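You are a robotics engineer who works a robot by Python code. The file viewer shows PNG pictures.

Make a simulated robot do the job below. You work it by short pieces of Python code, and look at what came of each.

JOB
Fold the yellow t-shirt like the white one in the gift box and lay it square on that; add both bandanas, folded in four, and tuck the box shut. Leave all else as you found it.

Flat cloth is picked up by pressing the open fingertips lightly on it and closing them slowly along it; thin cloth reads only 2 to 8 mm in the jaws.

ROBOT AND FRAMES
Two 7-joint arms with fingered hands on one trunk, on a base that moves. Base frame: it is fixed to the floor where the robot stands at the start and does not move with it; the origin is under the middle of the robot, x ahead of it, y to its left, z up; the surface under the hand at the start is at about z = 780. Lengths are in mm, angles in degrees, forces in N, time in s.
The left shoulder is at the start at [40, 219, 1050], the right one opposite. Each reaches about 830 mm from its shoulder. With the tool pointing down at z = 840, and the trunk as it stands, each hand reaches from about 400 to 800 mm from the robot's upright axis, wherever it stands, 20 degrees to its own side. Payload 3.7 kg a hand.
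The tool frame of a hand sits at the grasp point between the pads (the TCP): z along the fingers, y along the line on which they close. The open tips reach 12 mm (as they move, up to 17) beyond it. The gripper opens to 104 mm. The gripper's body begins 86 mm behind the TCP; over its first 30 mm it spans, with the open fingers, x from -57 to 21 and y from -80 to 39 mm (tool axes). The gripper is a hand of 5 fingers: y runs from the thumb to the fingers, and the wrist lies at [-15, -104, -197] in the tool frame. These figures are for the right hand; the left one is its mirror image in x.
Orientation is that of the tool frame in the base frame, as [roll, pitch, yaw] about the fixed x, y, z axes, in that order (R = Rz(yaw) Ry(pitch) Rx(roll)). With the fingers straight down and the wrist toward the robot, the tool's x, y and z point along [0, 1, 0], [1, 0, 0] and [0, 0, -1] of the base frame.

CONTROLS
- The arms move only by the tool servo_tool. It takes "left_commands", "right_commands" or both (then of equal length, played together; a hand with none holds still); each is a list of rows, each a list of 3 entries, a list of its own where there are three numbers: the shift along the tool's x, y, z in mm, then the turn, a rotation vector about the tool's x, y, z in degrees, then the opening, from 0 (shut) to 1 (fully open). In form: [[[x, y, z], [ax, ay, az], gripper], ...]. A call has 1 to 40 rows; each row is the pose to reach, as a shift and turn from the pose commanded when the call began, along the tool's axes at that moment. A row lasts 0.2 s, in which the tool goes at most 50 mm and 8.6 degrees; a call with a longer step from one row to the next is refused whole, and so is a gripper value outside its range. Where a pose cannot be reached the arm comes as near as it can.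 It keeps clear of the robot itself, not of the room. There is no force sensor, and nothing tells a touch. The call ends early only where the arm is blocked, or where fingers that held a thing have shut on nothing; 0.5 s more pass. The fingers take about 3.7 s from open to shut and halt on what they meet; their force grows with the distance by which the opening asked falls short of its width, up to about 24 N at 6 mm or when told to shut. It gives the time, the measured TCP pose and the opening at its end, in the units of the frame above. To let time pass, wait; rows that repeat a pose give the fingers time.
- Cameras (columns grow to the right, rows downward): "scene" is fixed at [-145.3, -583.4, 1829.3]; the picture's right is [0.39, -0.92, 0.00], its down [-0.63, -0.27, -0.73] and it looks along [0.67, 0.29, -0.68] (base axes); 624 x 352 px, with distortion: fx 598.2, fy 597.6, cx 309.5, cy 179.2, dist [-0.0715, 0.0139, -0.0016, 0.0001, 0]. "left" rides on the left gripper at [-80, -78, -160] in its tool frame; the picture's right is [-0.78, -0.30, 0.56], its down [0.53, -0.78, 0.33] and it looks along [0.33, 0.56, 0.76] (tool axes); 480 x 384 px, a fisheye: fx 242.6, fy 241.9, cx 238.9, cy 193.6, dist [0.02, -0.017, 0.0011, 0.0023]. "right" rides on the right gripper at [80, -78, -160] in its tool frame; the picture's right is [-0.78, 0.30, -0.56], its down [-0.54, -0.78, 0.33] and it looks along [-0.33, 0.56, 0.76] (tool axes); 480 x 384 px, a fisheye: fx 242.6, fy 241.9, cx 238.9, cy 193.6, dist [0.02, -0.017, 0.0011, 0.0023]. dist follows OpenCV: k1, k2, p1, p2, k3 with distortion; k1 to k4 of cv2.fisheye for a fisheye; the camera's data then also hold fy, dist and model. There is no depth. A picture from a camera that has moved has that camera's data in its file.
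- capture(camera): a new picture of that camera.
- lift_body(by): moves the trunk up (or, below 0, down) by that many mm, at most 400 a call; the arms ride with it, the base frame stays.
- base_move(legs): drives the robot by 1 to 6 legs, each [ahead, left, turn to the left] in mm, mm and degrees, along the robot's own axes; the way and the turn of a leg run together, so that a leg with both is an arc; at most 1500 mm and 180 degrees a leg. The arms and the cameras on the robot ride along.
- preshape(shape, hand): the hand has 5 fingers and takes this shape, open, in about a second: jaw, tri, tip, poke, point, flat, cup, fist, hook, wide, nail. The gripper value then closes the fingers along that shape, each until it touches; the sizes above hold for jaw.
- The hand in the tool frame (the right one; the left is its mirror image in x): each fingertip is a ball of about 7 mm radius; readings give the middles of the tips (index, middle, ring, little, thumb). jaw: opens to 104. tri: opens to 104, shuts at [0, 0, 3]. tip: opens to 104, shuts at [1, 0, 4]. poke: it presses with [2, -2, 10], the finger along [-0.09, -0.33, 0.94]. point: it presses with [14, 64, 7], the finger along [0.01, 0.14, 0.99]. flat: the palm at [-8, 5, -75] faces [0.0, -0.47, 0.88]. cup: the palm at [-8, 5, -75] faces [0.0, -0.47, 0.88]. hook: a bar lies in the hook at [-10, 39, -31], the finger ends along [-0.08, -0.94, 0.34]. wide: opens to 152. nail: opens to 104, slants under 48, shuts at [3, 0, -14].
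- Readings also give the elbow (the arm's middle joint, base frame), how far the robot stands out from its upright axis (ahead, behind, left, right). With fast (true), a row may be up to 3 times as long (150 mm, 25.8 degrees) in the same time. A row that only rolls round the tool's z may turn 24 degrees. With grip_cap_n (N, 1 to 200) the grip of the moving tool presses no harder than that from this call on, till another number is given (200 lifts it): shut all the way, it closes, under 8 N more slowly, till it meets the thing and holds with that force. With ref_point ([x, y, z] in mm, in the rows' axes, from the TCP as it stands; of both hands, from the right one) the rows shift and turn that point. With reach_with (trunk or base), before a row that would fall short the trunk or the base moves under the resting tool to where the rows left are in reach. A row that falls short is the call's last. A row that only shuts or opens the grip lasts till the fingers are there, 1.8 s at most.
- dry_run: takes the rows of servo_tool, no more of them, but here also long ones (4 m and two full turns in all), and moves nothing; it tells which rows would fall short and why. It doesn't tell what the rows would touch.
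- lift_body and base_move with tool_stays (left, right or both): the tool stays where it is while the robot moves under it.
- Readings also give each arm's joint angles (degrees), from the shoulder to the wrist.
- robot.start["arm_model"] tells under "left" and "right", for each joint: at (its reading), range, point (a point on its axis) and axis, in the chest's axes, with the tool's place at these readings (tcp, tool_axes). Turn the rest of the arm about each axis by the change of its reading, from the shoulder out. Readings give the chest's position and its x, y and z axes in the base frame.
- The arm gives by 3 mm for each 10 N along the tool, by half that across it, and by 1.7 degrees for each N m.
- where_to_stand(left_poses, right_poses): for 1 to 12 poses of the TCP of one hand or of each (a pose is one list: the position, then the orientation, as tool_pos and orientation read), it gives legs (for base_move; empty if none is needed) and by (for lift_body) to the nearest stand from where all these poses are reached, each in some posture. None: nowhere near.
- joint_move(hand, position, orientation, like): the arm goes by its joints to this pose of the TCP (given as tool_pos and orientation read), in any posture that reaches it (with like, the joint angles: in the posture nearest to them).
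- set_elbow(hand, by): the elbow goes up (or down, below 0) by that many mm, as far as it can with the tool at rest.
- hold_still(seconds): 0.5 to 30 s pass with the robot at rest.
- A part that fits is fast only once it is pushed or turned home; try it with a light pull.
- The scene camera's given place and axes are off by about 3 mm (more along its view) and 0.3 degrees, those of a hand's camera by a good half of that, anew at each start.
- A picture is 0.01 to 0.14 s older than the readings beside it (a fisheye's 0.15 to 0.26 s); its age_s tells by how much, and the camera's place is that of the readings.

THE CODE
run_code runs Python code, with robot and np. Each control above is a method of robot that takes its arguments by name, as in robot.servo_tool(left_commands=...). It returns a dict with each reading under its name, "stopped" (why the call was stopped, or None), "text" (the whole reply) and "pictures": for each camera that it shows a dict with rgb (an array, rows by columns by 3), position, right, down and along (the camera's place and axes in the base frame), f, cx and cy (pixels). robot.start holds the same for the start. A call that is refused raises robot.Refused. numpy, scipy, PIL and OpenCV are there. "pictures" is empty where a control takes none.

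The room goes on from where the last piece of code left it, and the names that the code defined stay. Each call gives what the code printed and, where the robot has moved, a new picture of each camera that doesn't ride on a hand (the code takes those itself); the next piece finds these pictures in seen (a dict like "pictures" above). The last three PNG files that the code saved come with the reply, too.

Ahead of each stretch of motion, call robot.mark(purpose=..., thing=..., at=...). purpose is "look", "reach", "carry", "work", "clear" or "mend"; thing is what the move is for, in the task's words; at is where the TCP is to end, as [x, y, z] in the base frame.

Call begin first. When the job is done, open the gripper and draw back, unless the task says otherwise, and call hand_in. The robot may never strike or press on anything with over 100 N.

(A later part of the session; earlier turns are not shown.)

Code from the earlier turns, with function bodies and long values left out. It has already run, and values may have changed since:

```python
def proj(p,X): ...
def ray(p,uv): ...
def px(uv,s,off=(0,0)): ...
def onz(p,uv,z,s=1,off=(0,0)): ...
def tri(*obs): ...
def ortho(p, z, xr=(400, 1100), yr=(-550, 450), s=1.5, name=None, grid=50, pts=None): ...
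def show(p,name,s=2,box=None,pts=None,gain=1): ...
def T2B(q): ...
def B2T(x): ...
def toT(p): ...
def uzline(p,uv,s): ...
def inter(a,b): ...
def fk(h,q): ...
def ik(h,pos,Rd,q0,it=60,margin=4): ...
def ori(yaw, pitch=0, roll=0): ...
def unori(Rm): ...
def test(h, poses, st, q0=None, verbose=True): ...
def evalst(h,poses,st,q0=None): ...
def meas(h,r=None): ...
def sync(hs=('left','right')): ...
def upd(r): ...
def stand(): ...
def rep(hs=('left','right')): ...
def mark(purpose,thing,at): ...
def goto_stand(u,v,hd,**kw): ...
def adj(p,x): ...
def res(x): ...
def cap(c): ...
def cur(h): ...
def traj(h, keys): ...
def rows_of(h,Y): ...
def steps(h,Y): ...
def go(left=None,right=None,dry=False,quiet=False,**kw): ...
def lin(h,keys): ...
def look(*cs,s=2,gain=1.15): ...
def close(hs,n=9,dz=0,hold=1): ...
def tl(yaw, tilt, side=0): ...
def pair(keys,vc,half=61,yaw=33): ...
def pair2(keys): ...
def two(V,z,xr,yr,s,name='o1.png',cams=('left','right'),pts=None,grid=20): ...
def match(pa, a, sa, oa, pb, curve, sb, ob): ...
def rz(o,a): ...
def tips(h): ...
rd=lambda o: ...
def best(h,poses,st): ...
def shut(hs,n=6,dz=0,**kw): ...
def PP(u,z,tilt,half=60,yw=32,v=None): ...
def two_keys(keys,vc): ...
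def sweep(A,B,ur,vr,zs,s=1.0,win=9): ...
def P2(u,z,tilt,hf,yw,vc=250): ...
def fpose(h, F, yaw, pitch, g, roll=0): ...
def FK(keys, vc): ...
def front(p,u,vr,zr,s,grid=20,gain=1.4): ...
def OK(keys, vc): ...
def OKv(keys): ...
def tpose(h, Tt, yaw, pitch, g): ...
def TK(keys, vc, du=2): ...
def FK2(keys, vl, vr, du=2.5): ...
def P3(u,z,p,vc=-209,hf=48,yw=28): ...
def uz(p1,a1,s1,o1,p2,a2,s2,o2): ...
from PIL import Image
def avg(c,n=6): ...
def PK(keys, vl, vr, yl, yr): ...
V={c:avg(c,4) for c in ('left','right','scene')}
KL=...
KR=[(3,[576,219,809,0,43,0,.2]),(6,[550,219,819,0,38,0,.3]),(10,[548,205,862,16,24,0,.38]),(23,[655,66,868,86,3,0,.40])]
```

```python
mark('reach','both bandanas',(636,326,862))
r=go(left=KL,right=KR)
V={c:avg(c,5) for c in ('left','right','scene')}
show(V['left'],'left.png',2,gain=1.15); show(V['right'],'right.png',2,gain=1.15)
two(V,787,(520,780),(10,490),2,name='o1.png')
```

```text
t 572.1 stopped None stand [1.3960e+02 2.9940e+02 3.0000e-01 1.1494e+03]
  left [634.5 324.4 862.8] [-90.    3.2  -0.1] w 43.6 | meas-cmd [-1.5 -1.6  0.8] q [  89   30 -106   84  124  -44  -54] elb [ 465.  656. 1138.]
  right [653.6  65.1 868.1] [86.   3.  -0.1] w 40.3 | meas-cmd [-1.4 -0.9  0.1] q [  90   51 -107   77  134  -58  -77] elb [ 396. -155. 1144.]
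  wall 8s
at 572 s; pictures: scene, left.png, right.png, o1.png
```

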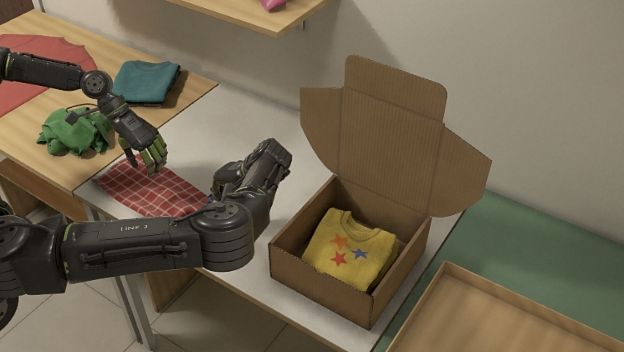

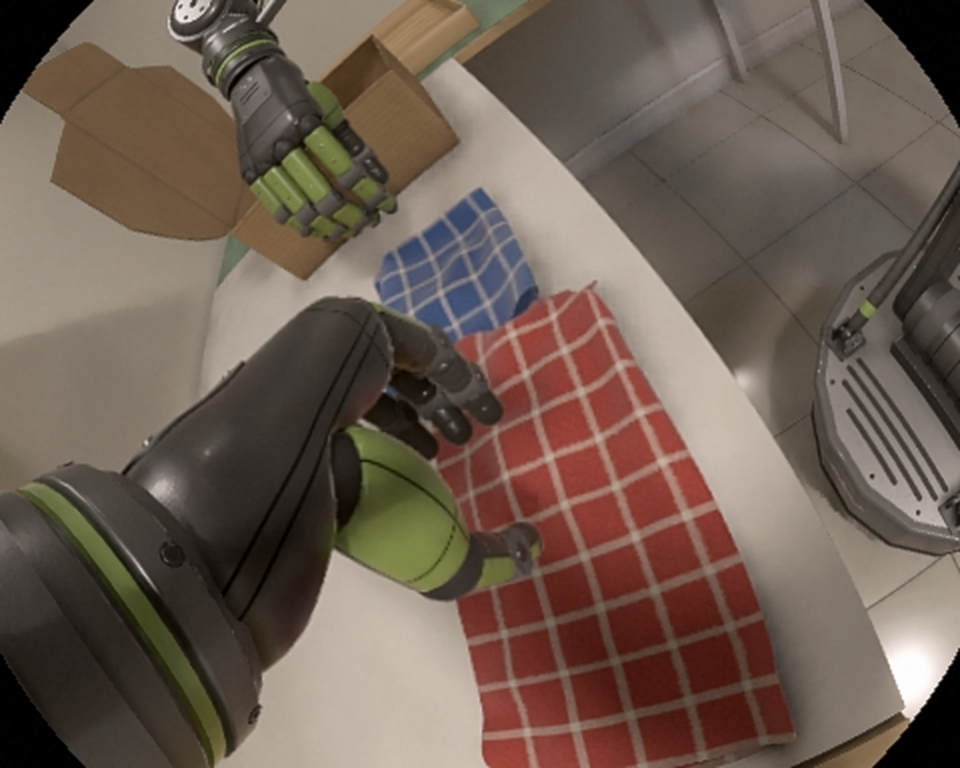

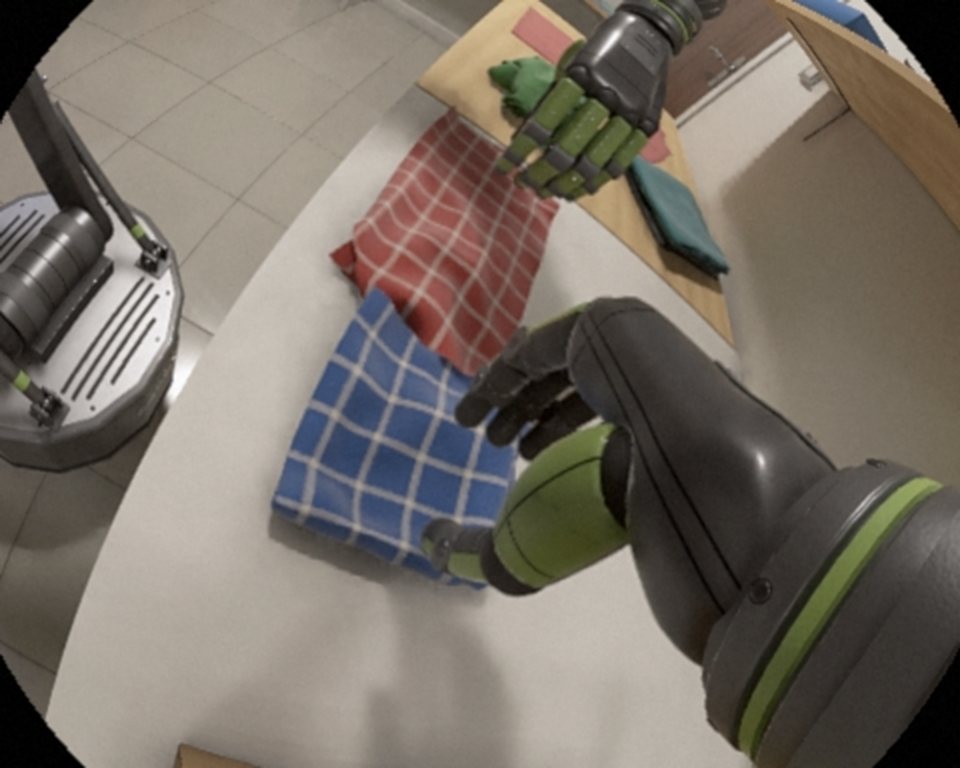

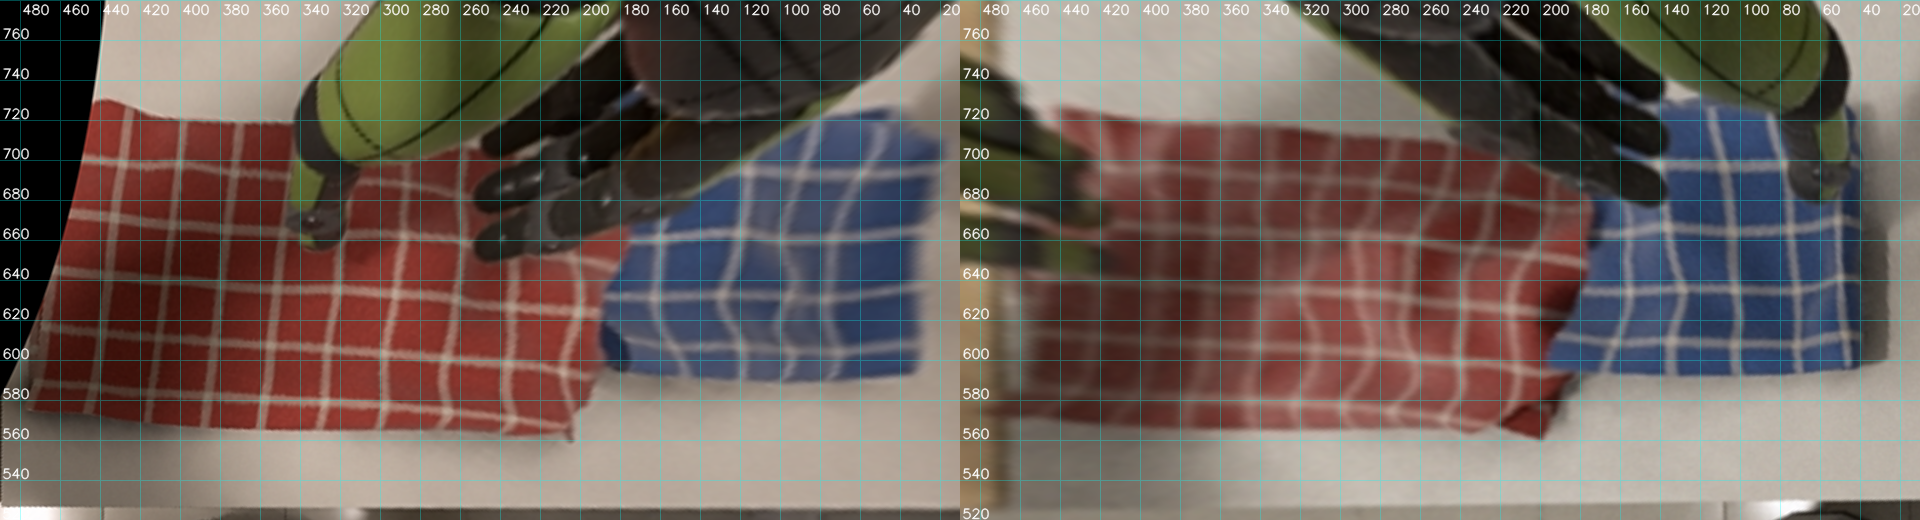

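```python
V={c:avg(c,10) for c in ('left','right')}
show(V['right'],'right.png',8,(125,135,275,305),gain=1.35)
show(V['left'],'left.png',10,(175,80,315,200),gain=1.25)
print(tri((V['left'],(483,189),2),(V['right'],(274,497),2)))
Image.fromarray(ortho(V['left'],786,(550,740),(170,490),4,grid=20)).save('o1.png')
```

```text
(array([593.5,  44.9, 790.8]), [2.1, 2.1])
at 572 s; pictures: right.png, left.png, o1.png
```

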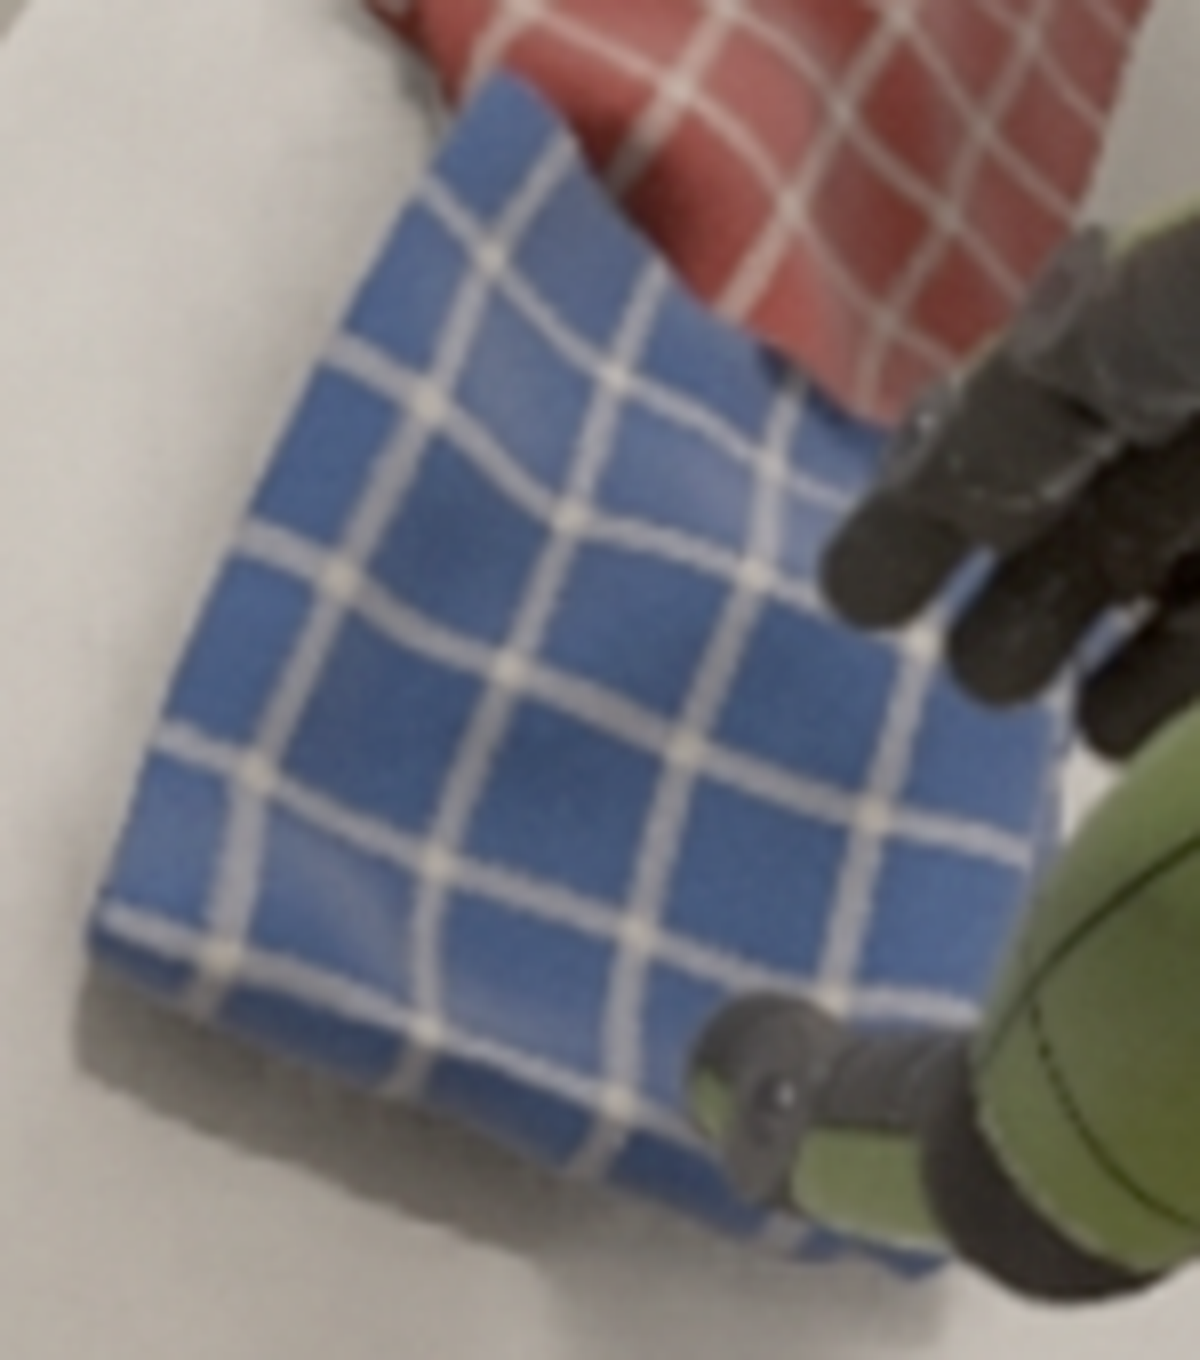

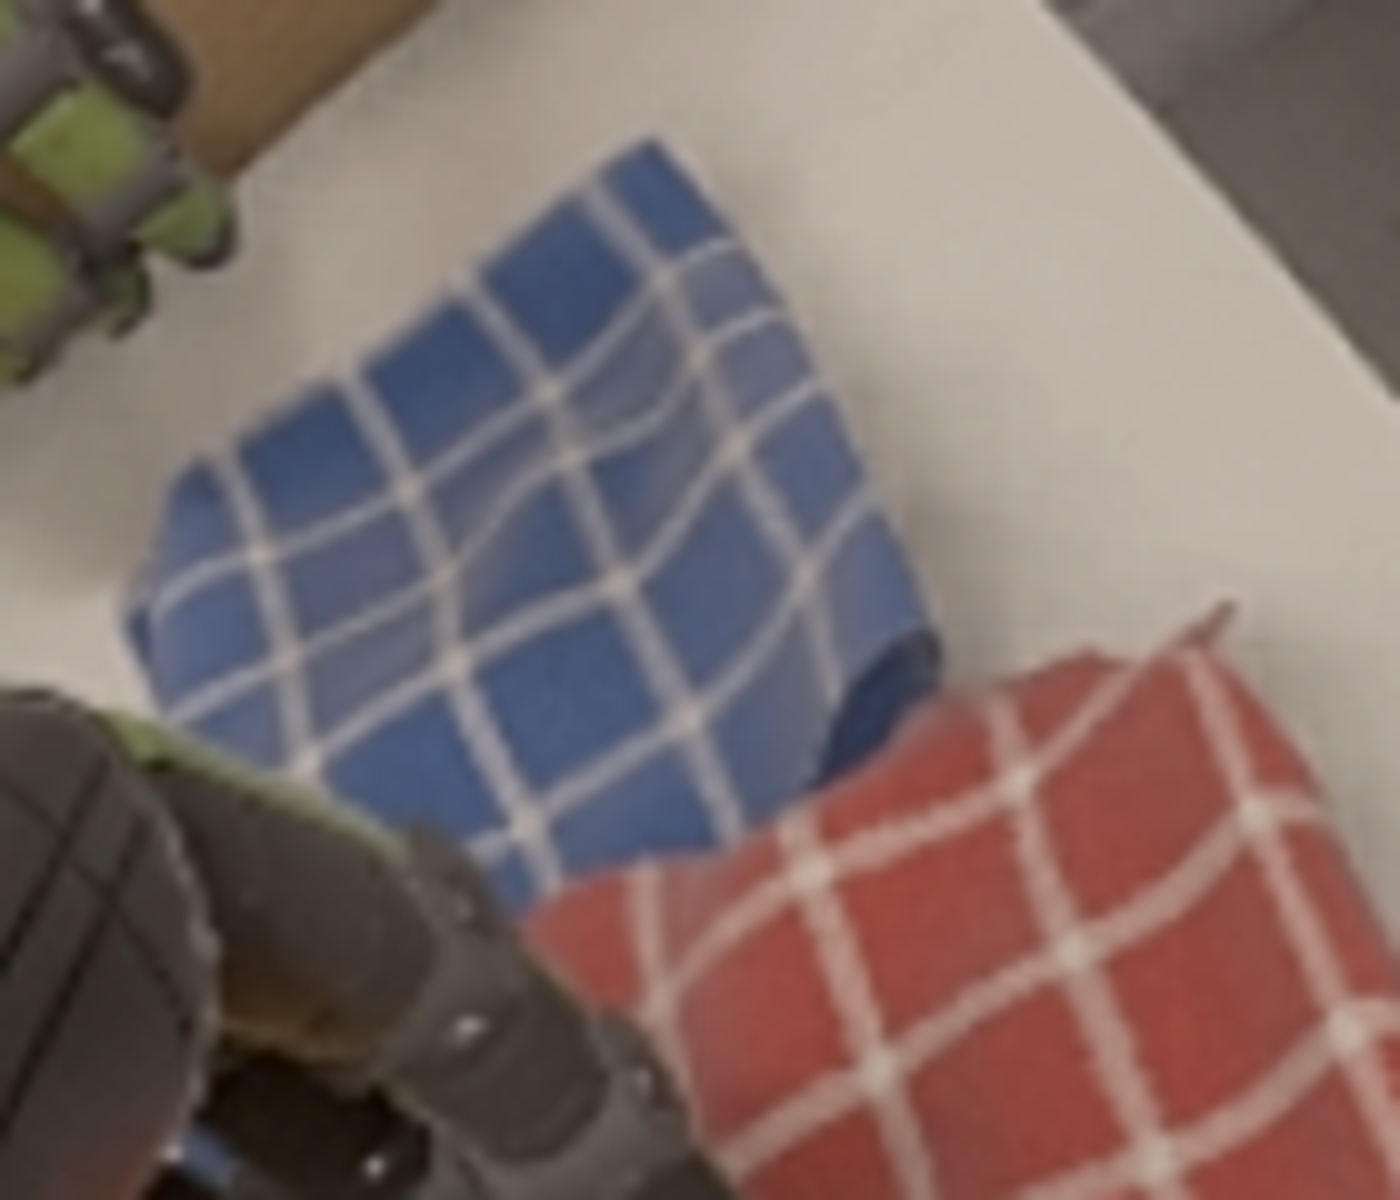

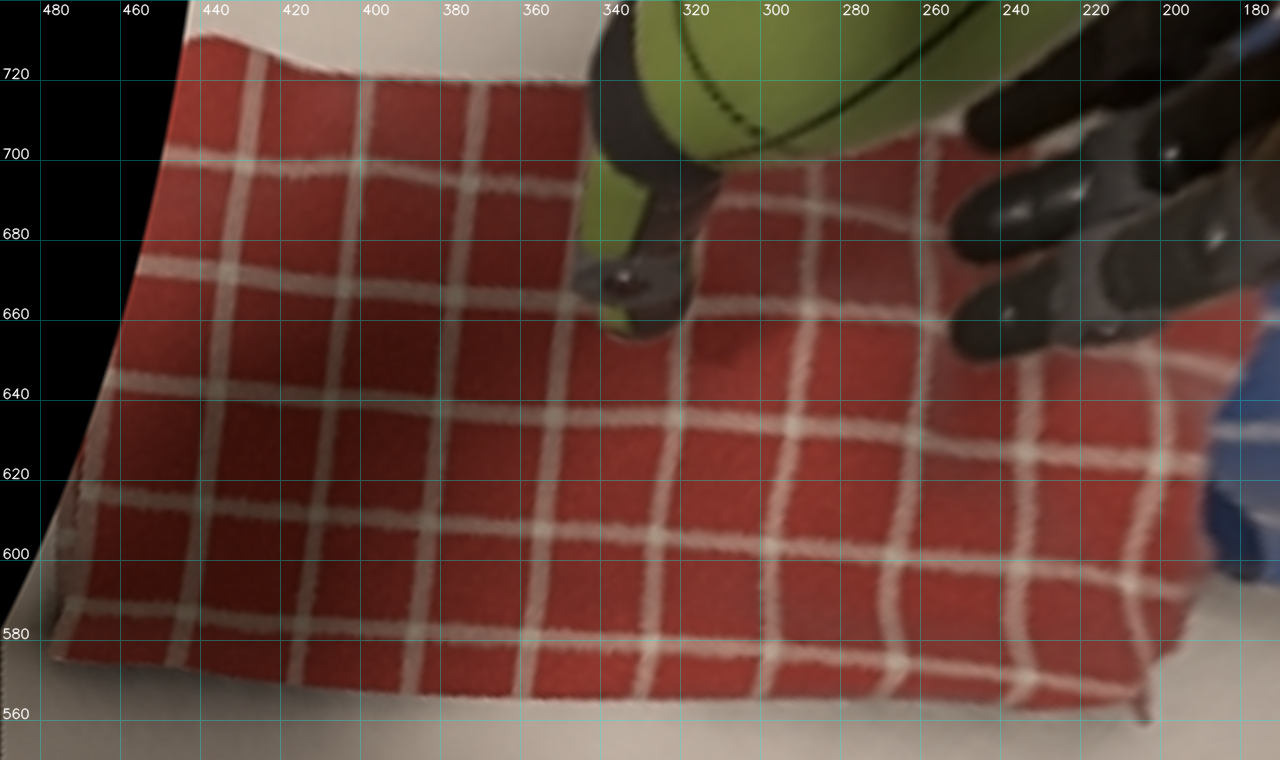

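```python
oR=(125,135);oL=(175,80)
for a,b in [((638,933),(410,488)),((618,1103),(345,378)),((436,863),(548,393)),((426,1028),(465,285)),((685,750),(445,580)),((752,572),(455,665)),((257,775),(660,280)),((833,1000),(260,552)),((222,957),(590,190))]:
    print(tri((V['right'],a,8,oR),(V['left'],b,10,oL)))
for z in (782,786,790): print(z,onz(V['right'],(585,1172),z,8,oR))
```

```text
(array([662.6,  74.1, 788.3]), [2.3, 2.3])
(array([663. ,  47.8, 797.8]), [2.2, 2.2])
(array([633.8,  72.4, 784.2]), [1.9, 1.9])
(array([635.9,  47.3, 796.4]), [2.2, 2.2])
(array([661.4, 102.5, 788.9]), [1.9, 1.9])
(array([660.9, 130.5, 795.7]), [1.4, 1.4])
(array([606.4,  71.3, 787.3]), [1.7, 1.7])
(array([689.4,  73.3, 797.7]), [2.5, 2.5])
(array([608.9,  45.4, 794.2]), [2.5, 2.5])
782 [670.39447322  41.59827933 782.        ]
786 [668.68577714  40.65040142 786.        ]
790 [666.97708106  39.70252352 790.        ]
at 572 s; pictures: none, as the robot has not moved
```

```python
KL=[(4,[637,324,812,-94,3,0,.42]),(8,[637,324,786.5,-94,3,0,.42]),(13,[637,324,786,-94,3,0,.2])]
KR=[(4,[656,46,820,90,8,0,.34]),(8,[657,44,793,90,8,0,.33]),(13,[657,50,792,90,7,0,.18])]
go(left=KL,right=KR,dry=True)
mark('reach','both bandanas',(637,324,786))
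r=go(left=KL,right=KR,grip_cap_n=12)
V={c:avg(c,5) for c in ('left','right')}
show(V['left'],'left.png',5,(160,110,440,384),gain=1.25); show(V['right'],'right.png',5,(100,130,320,340),gain=1.3)
TL=tips('left');TR=tips('right')
print(np.round(TL,1));print(np.round(TR,1))
Image.fromarray(ortho(V['left'],784,(550,740),(170,490),4,grid=20,pts=list(TL[[0,1,4]]))).save('o1.png')
```

```text
{'left': (np.float64(14.7), np.float64(1.3)), 'right': (np.float64(15.3), np.float64(2.1))}
every row is in reach
left fingertips at the last pose, as now bent (base frame): [[672.0, 176.0, 784.0], [688.0, 171.0, 784.0], [705.0, 167.0, 788.0], [719.0, 162.0, 800.0], [692.0, 231.0, 782.0]]
right fingertips at the last pose, as now bent (base frame): [[654.0, -41.0, 792.0], [670.0, -44.0, 792.0], [686.0, -48.0, 796.0], [702.0, -50.0, 808.0], [650.0, -97.0, 786.0]]
t 575.9 stopped None stand [1.3960e+02 2.9940e+02 3.0000e-01 1.1498e+03]
  left [636.1 322.1 788.7] [-93.8   2.9  -0.1] w 14.5 | meas-cmd [-0.9 -1.9  2.7] q [  79   25 -105   74  124  -44  -66] elb [ 469.  634. 1090.]
  right [655.8  49.9 793.2] [90.   7.4 -0.2] w 17.5 | meas-cmd [-1.2 -0.1  1.2] q [ 75  47 -99  63 139 -62 -95] elb [ 403. -140. 1088.]
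  wall 13s
[[630.  308.4 785. ]
 [647.  305.9 785.5]
 [662.9 310.3 788.4]
 [677.9 307.8 801.7]
 [636.8 332.7 785.8]]
[[650.3  66.3 791.3]
 [666.3  65.8 791.9]
 [682.8  67.6 795.1]
 [699.3  67.4 807.5]
 [655.3  33.5 788.2]]
at 576 s; pictures: scene, left.png, right.png, o1.png
```

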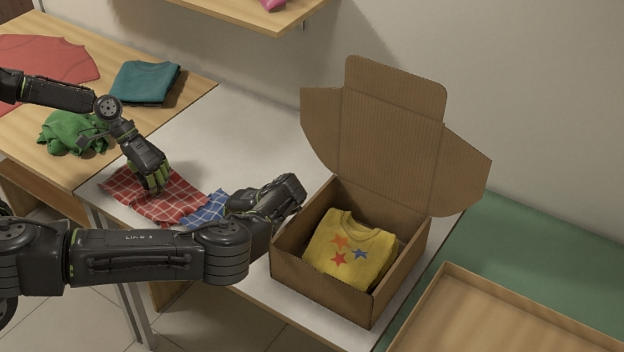

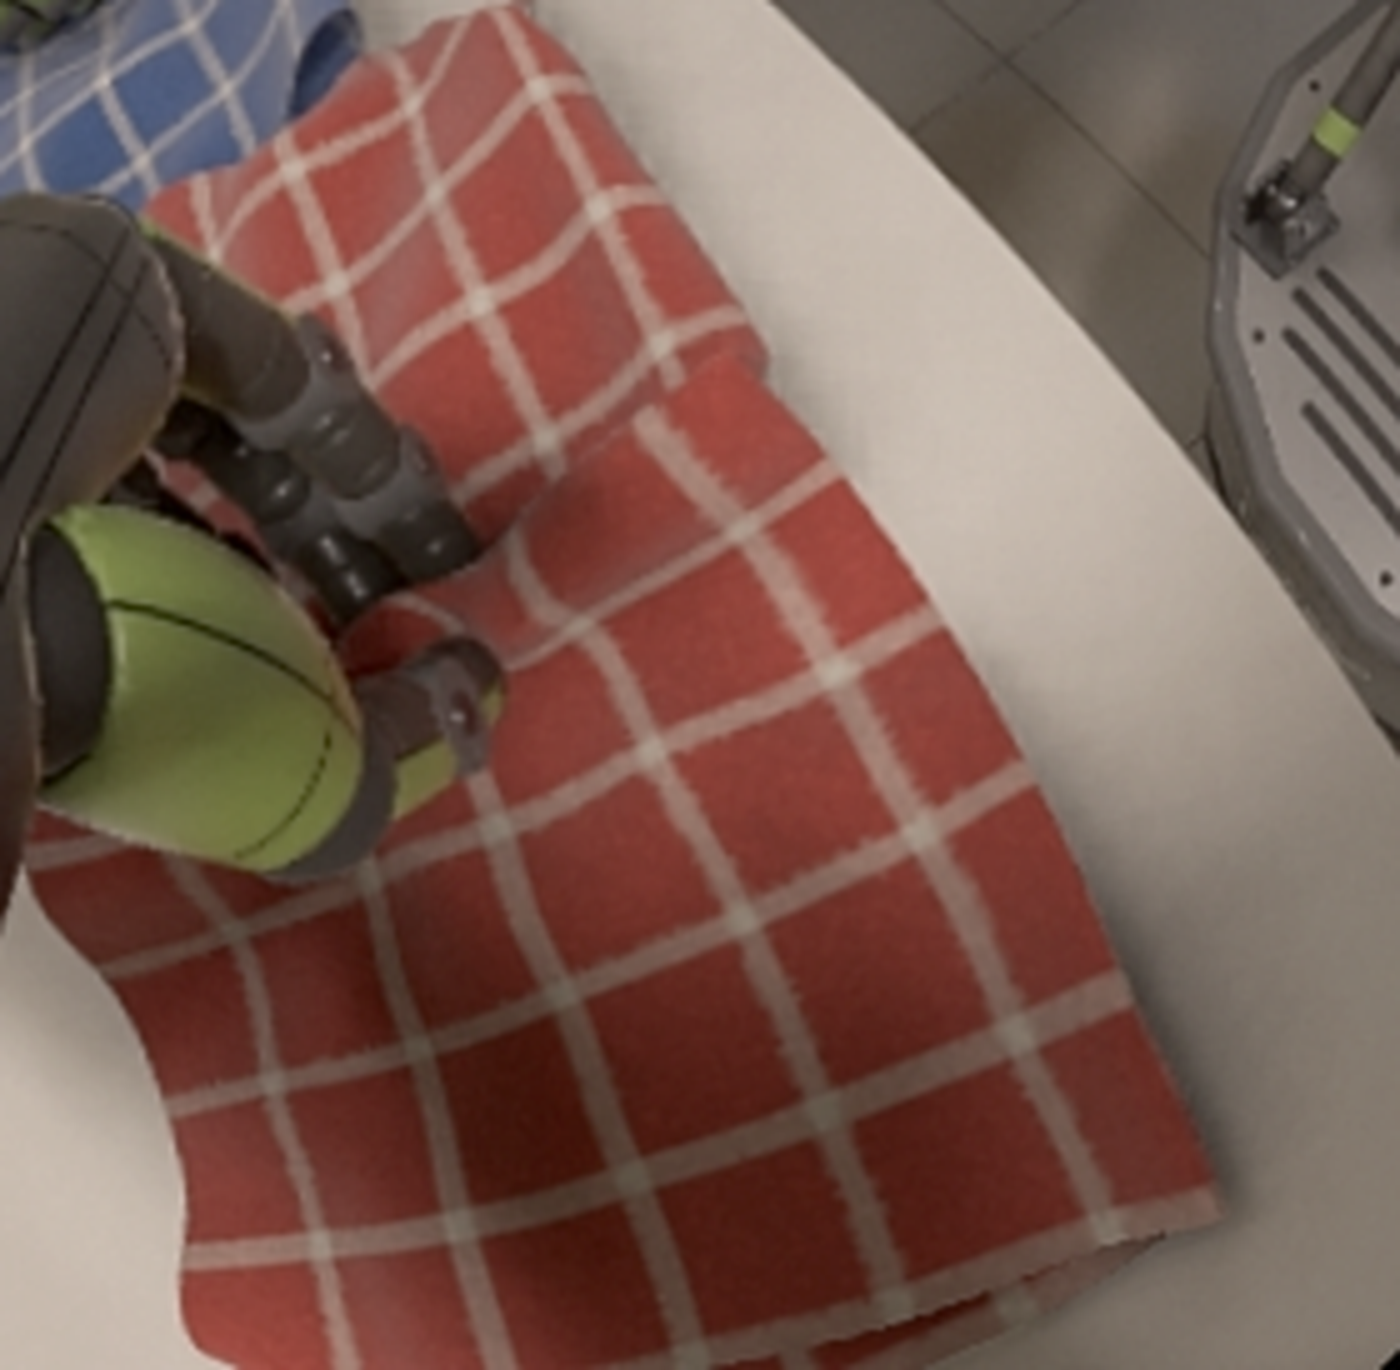

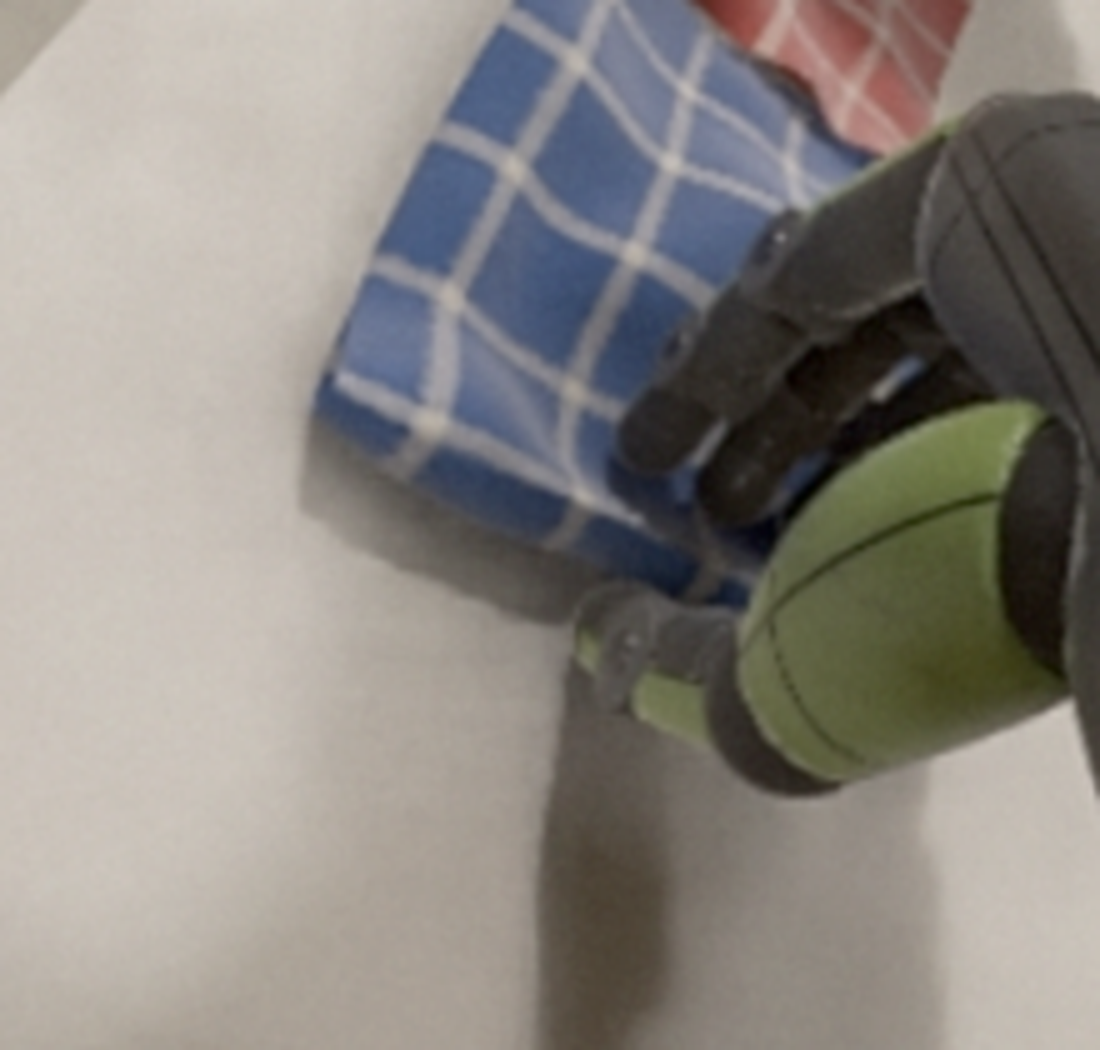

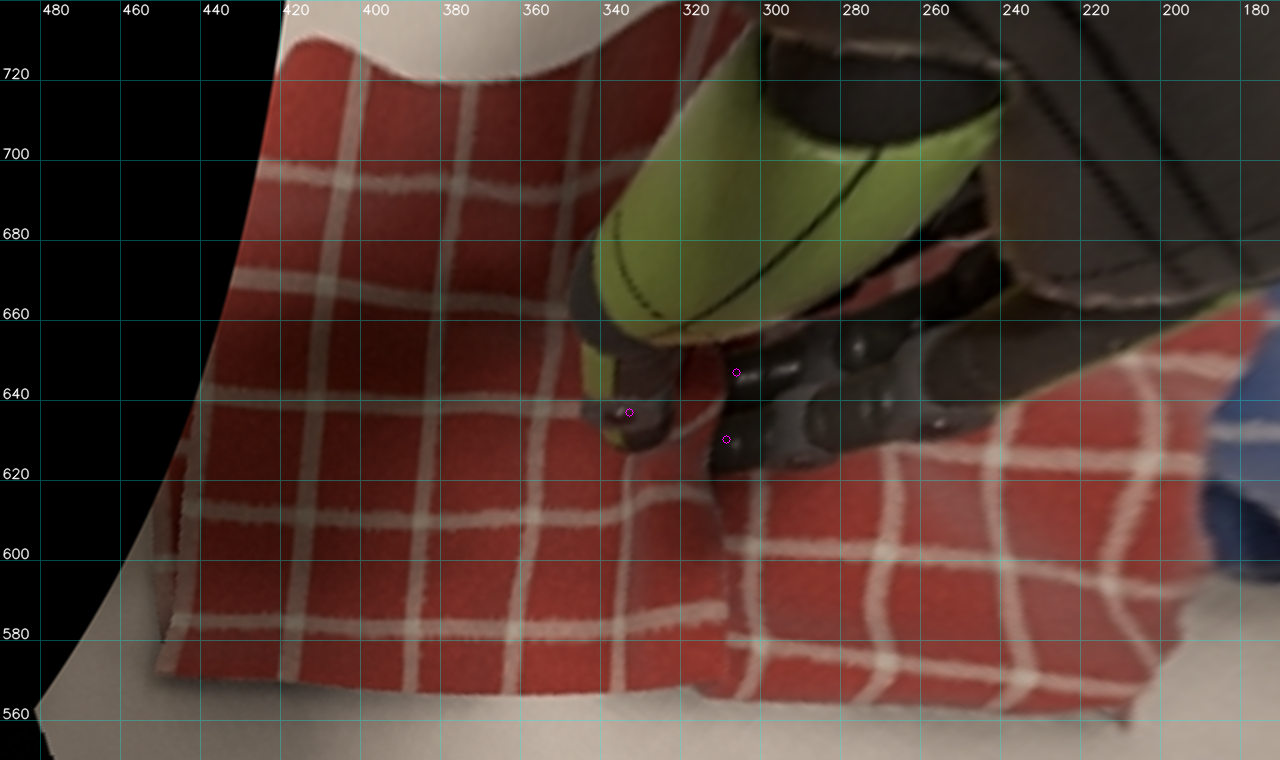

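```python
mark('work','both bandanas',(657,55,791))
r=go(left=lin('left',[(5,[637,324,786,-94,3,0,0])]),right=lin('right',[(5,[657,56,791,90,6,0,0])]),grip_cap_n=14)
print(np.round(tips('left'),1)); print(np.round(tips('right'),1))
KL=[(2,[637,323,800,-94,3,0,0]),(6,[641,304,855,-93,9,0,0]),(10,[647,258,905,-91,16,0,0]),(16,[652,212,950,-90,20,0,0])]
KR=[(2,[657,57,805,90,6,0,0]),(6,[657,75,858,90,11,0,0]),(10,[657,115,907,90,16,0,0]),(16,[657,156,952,90,20,0,0])]
go(left=KL,right=KR,dry=True)
V={c:avg(c,3) for c in ('left','right')}
show(V['left'],'left.png',5,(160,130,400,330),gain=1.25); show(V['right'],'right.png',5,(100,130,320,340),gain=1.3)
```

```text
t 577.4 stopped None stand [1.3970e+02 2.9950e+02 3.0000e-01 1.1498e+03]
  left [636.3 322.9 787.6] [-93.8   2.9  -0.1] w 10.6 | meas-cmd [-0.7 -1.1  1.6] q [  79   25 -105   74  124  -44  -66] elb [ 469.  634. 1090.]
  right [656.3  55.7 791.7] [90.   6.4 -0.2] w 9.2 | meas-cmd [-0.7 -0.3  0.7] q [  76   46 -100   64  137  -61  -93] elb [ 406. -138. 1089.]
  wall 8s
[[629.5 313.6 784.1]
 [646.4 312.1 784.9]
 [663.6 313.  787.3]
 [678.2 311.1 799.8]
 [635.5 327.7 786.8]]
[[650.8  65.  790. ]
 [667.2  65.9 789.6]
 [683.5  62.7 792.2]
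 [699.3  64.1 804.6]
 [654.8  50.9 789.9]]
{'left': (np.float64(18.4), np.float64(2.1)), 'right': (np.float64(17.0), np.float64(1.6))}
every row is in reach
left fingertips at the last pose, as now bent (base frame): [[671.0, 81.0, 951.0], [688.0, 77.0, 951.0], [705.0, 77.0, 952.0], [720.0, 77.0, 965.0], [679.0, 94.0, 949.0]]
right fingertips at the last pose, as now bent (base frame): [[670.0, 45.0, 953.0], [686.0, 42.0, 953.0], [701.0, 36.0, 954.0], [717.0, 30.0, 967.0], [672.0, 30.0, 950.0]]
at 578 s; pictures: scene, left.png, right.png
```

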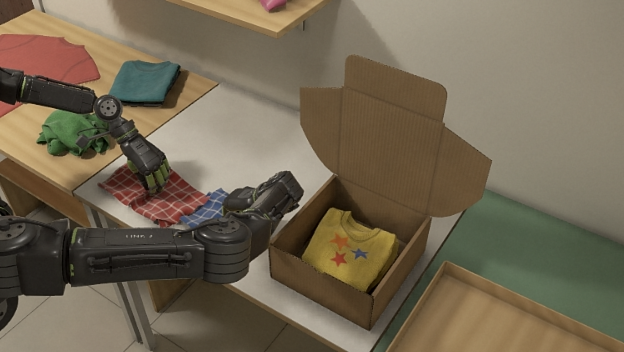

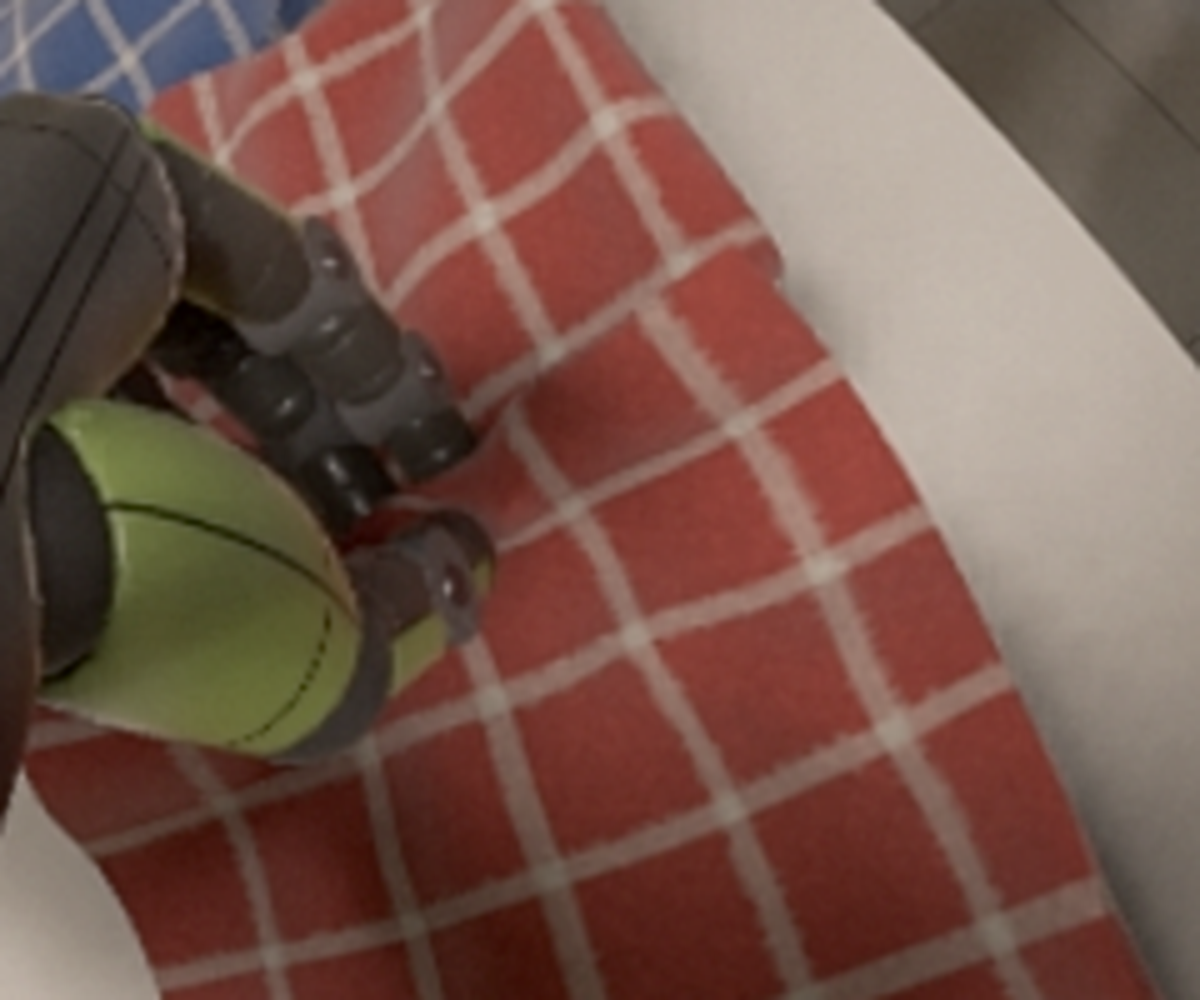

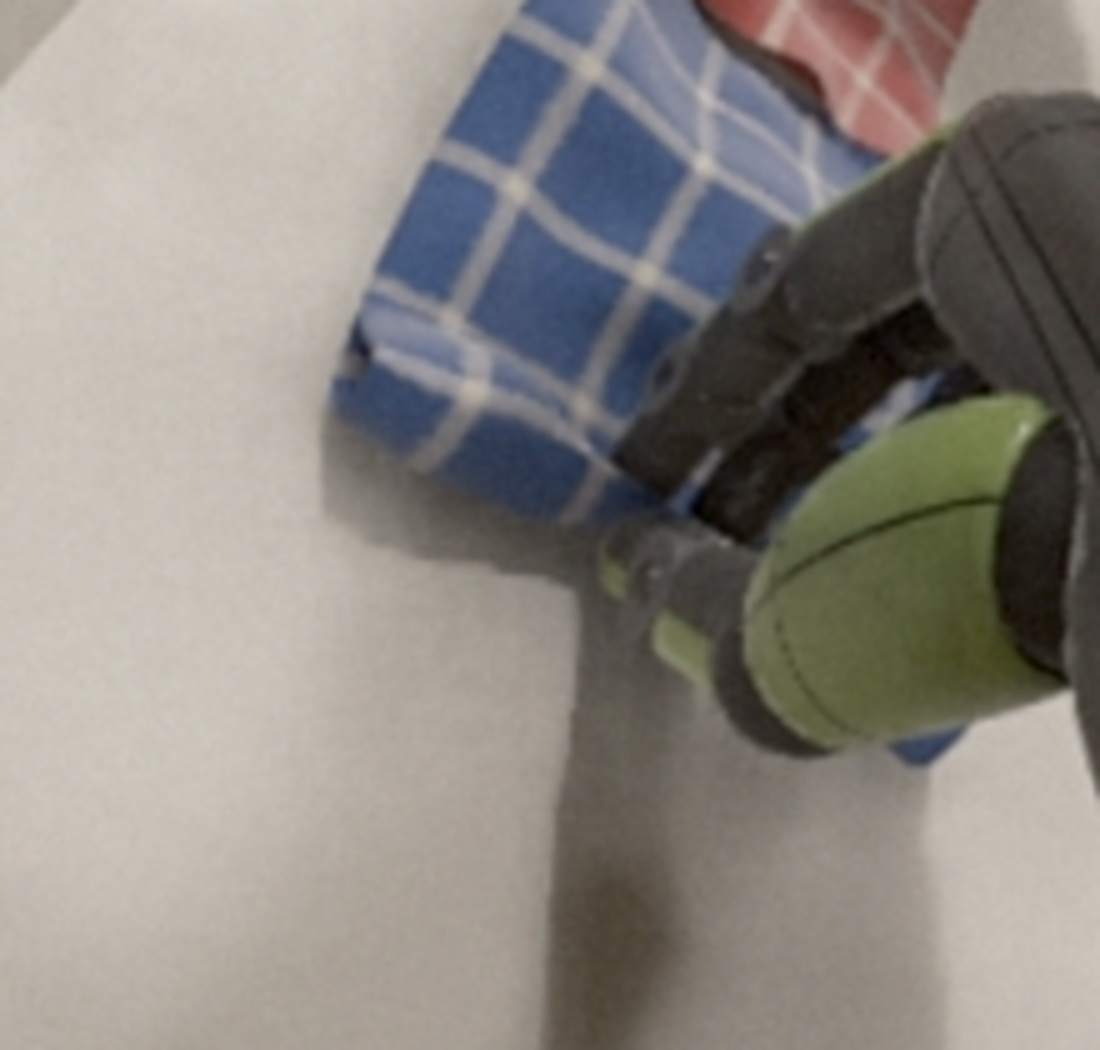

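```python
KL=[(2,[637,323,800,-94,3,0,0]),(6,[641,305,855,-93,10,0,0]),(10,[647,262,905,-91,18,0,0]),(16,[652,217,955,-90,25,0,0])]
KR=[(2,[657,57,805,90,6,0,0]),(6,[657,74,858,90,12,0,0]),(10,[657,112,907,90,18,0,0]),(16,[657,151,957,90,25,0,0])]
d=go(left=KL,right=KR,dry=True)
assert 'every row is in reach' in d['text']
mark('work','both bandanas',(652,217,955))
r=go(left=KL,right=KR)
V={c:avg(c,5) for c in ('left','right','scene')}
show(V['left'],'left.png',2,gain=1.2); show(V['right'],'right.png',2,gain=1.2); show(V['scene'],'scene_z.png',6,(100,70,320,270))
```

```text
{'left': (np.float64(17.6), np.float64(2.3)), 'right': (np.float64(16.5), np.float64(2.0))}
every row is in reach
left fingertips at the last pose, as now bent (base frame): [[672.0, 86.0, 957.0], [689.0, 82.0, 957.0], [706.0, 82.0, 958.0], [721.0, 83.0, 970.0], [680.0, 98.0, 953.0]]
right fingertips at the last pose, as now bent (base frame): [[669.0, 40.0, 959.0], [684.0, 37.0, 959.0], [700.0, 31.0, 960.0], [715.0, 23.0, 972.0], [671.0, 25.0, 955.0]]
t 582.0 stopped None stand [1.3960e+02 2.9940e+02 3.0000e-01 1.1497e+03]
  left [651.  217.4 955. ] [-90.1  25.1   0. ] w 8.2 | meas-cmd [-1.   0.4 -0. ] q [ 83  23 -90  78 136 -41 -62] elb [ 477.  623. 1115.]
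  right [656.3 150.6 957.3] [90.  24.9  0.1] w 4.3 | meas-cmd [-0.7 -0.4  0.3] q [ 80  49 -84  77 144 -64 -79] elb [ 402. -147. 1113.]
  wall 24s
at 583 s; pictures: scene, left.png, right.png, scene_z.png
```

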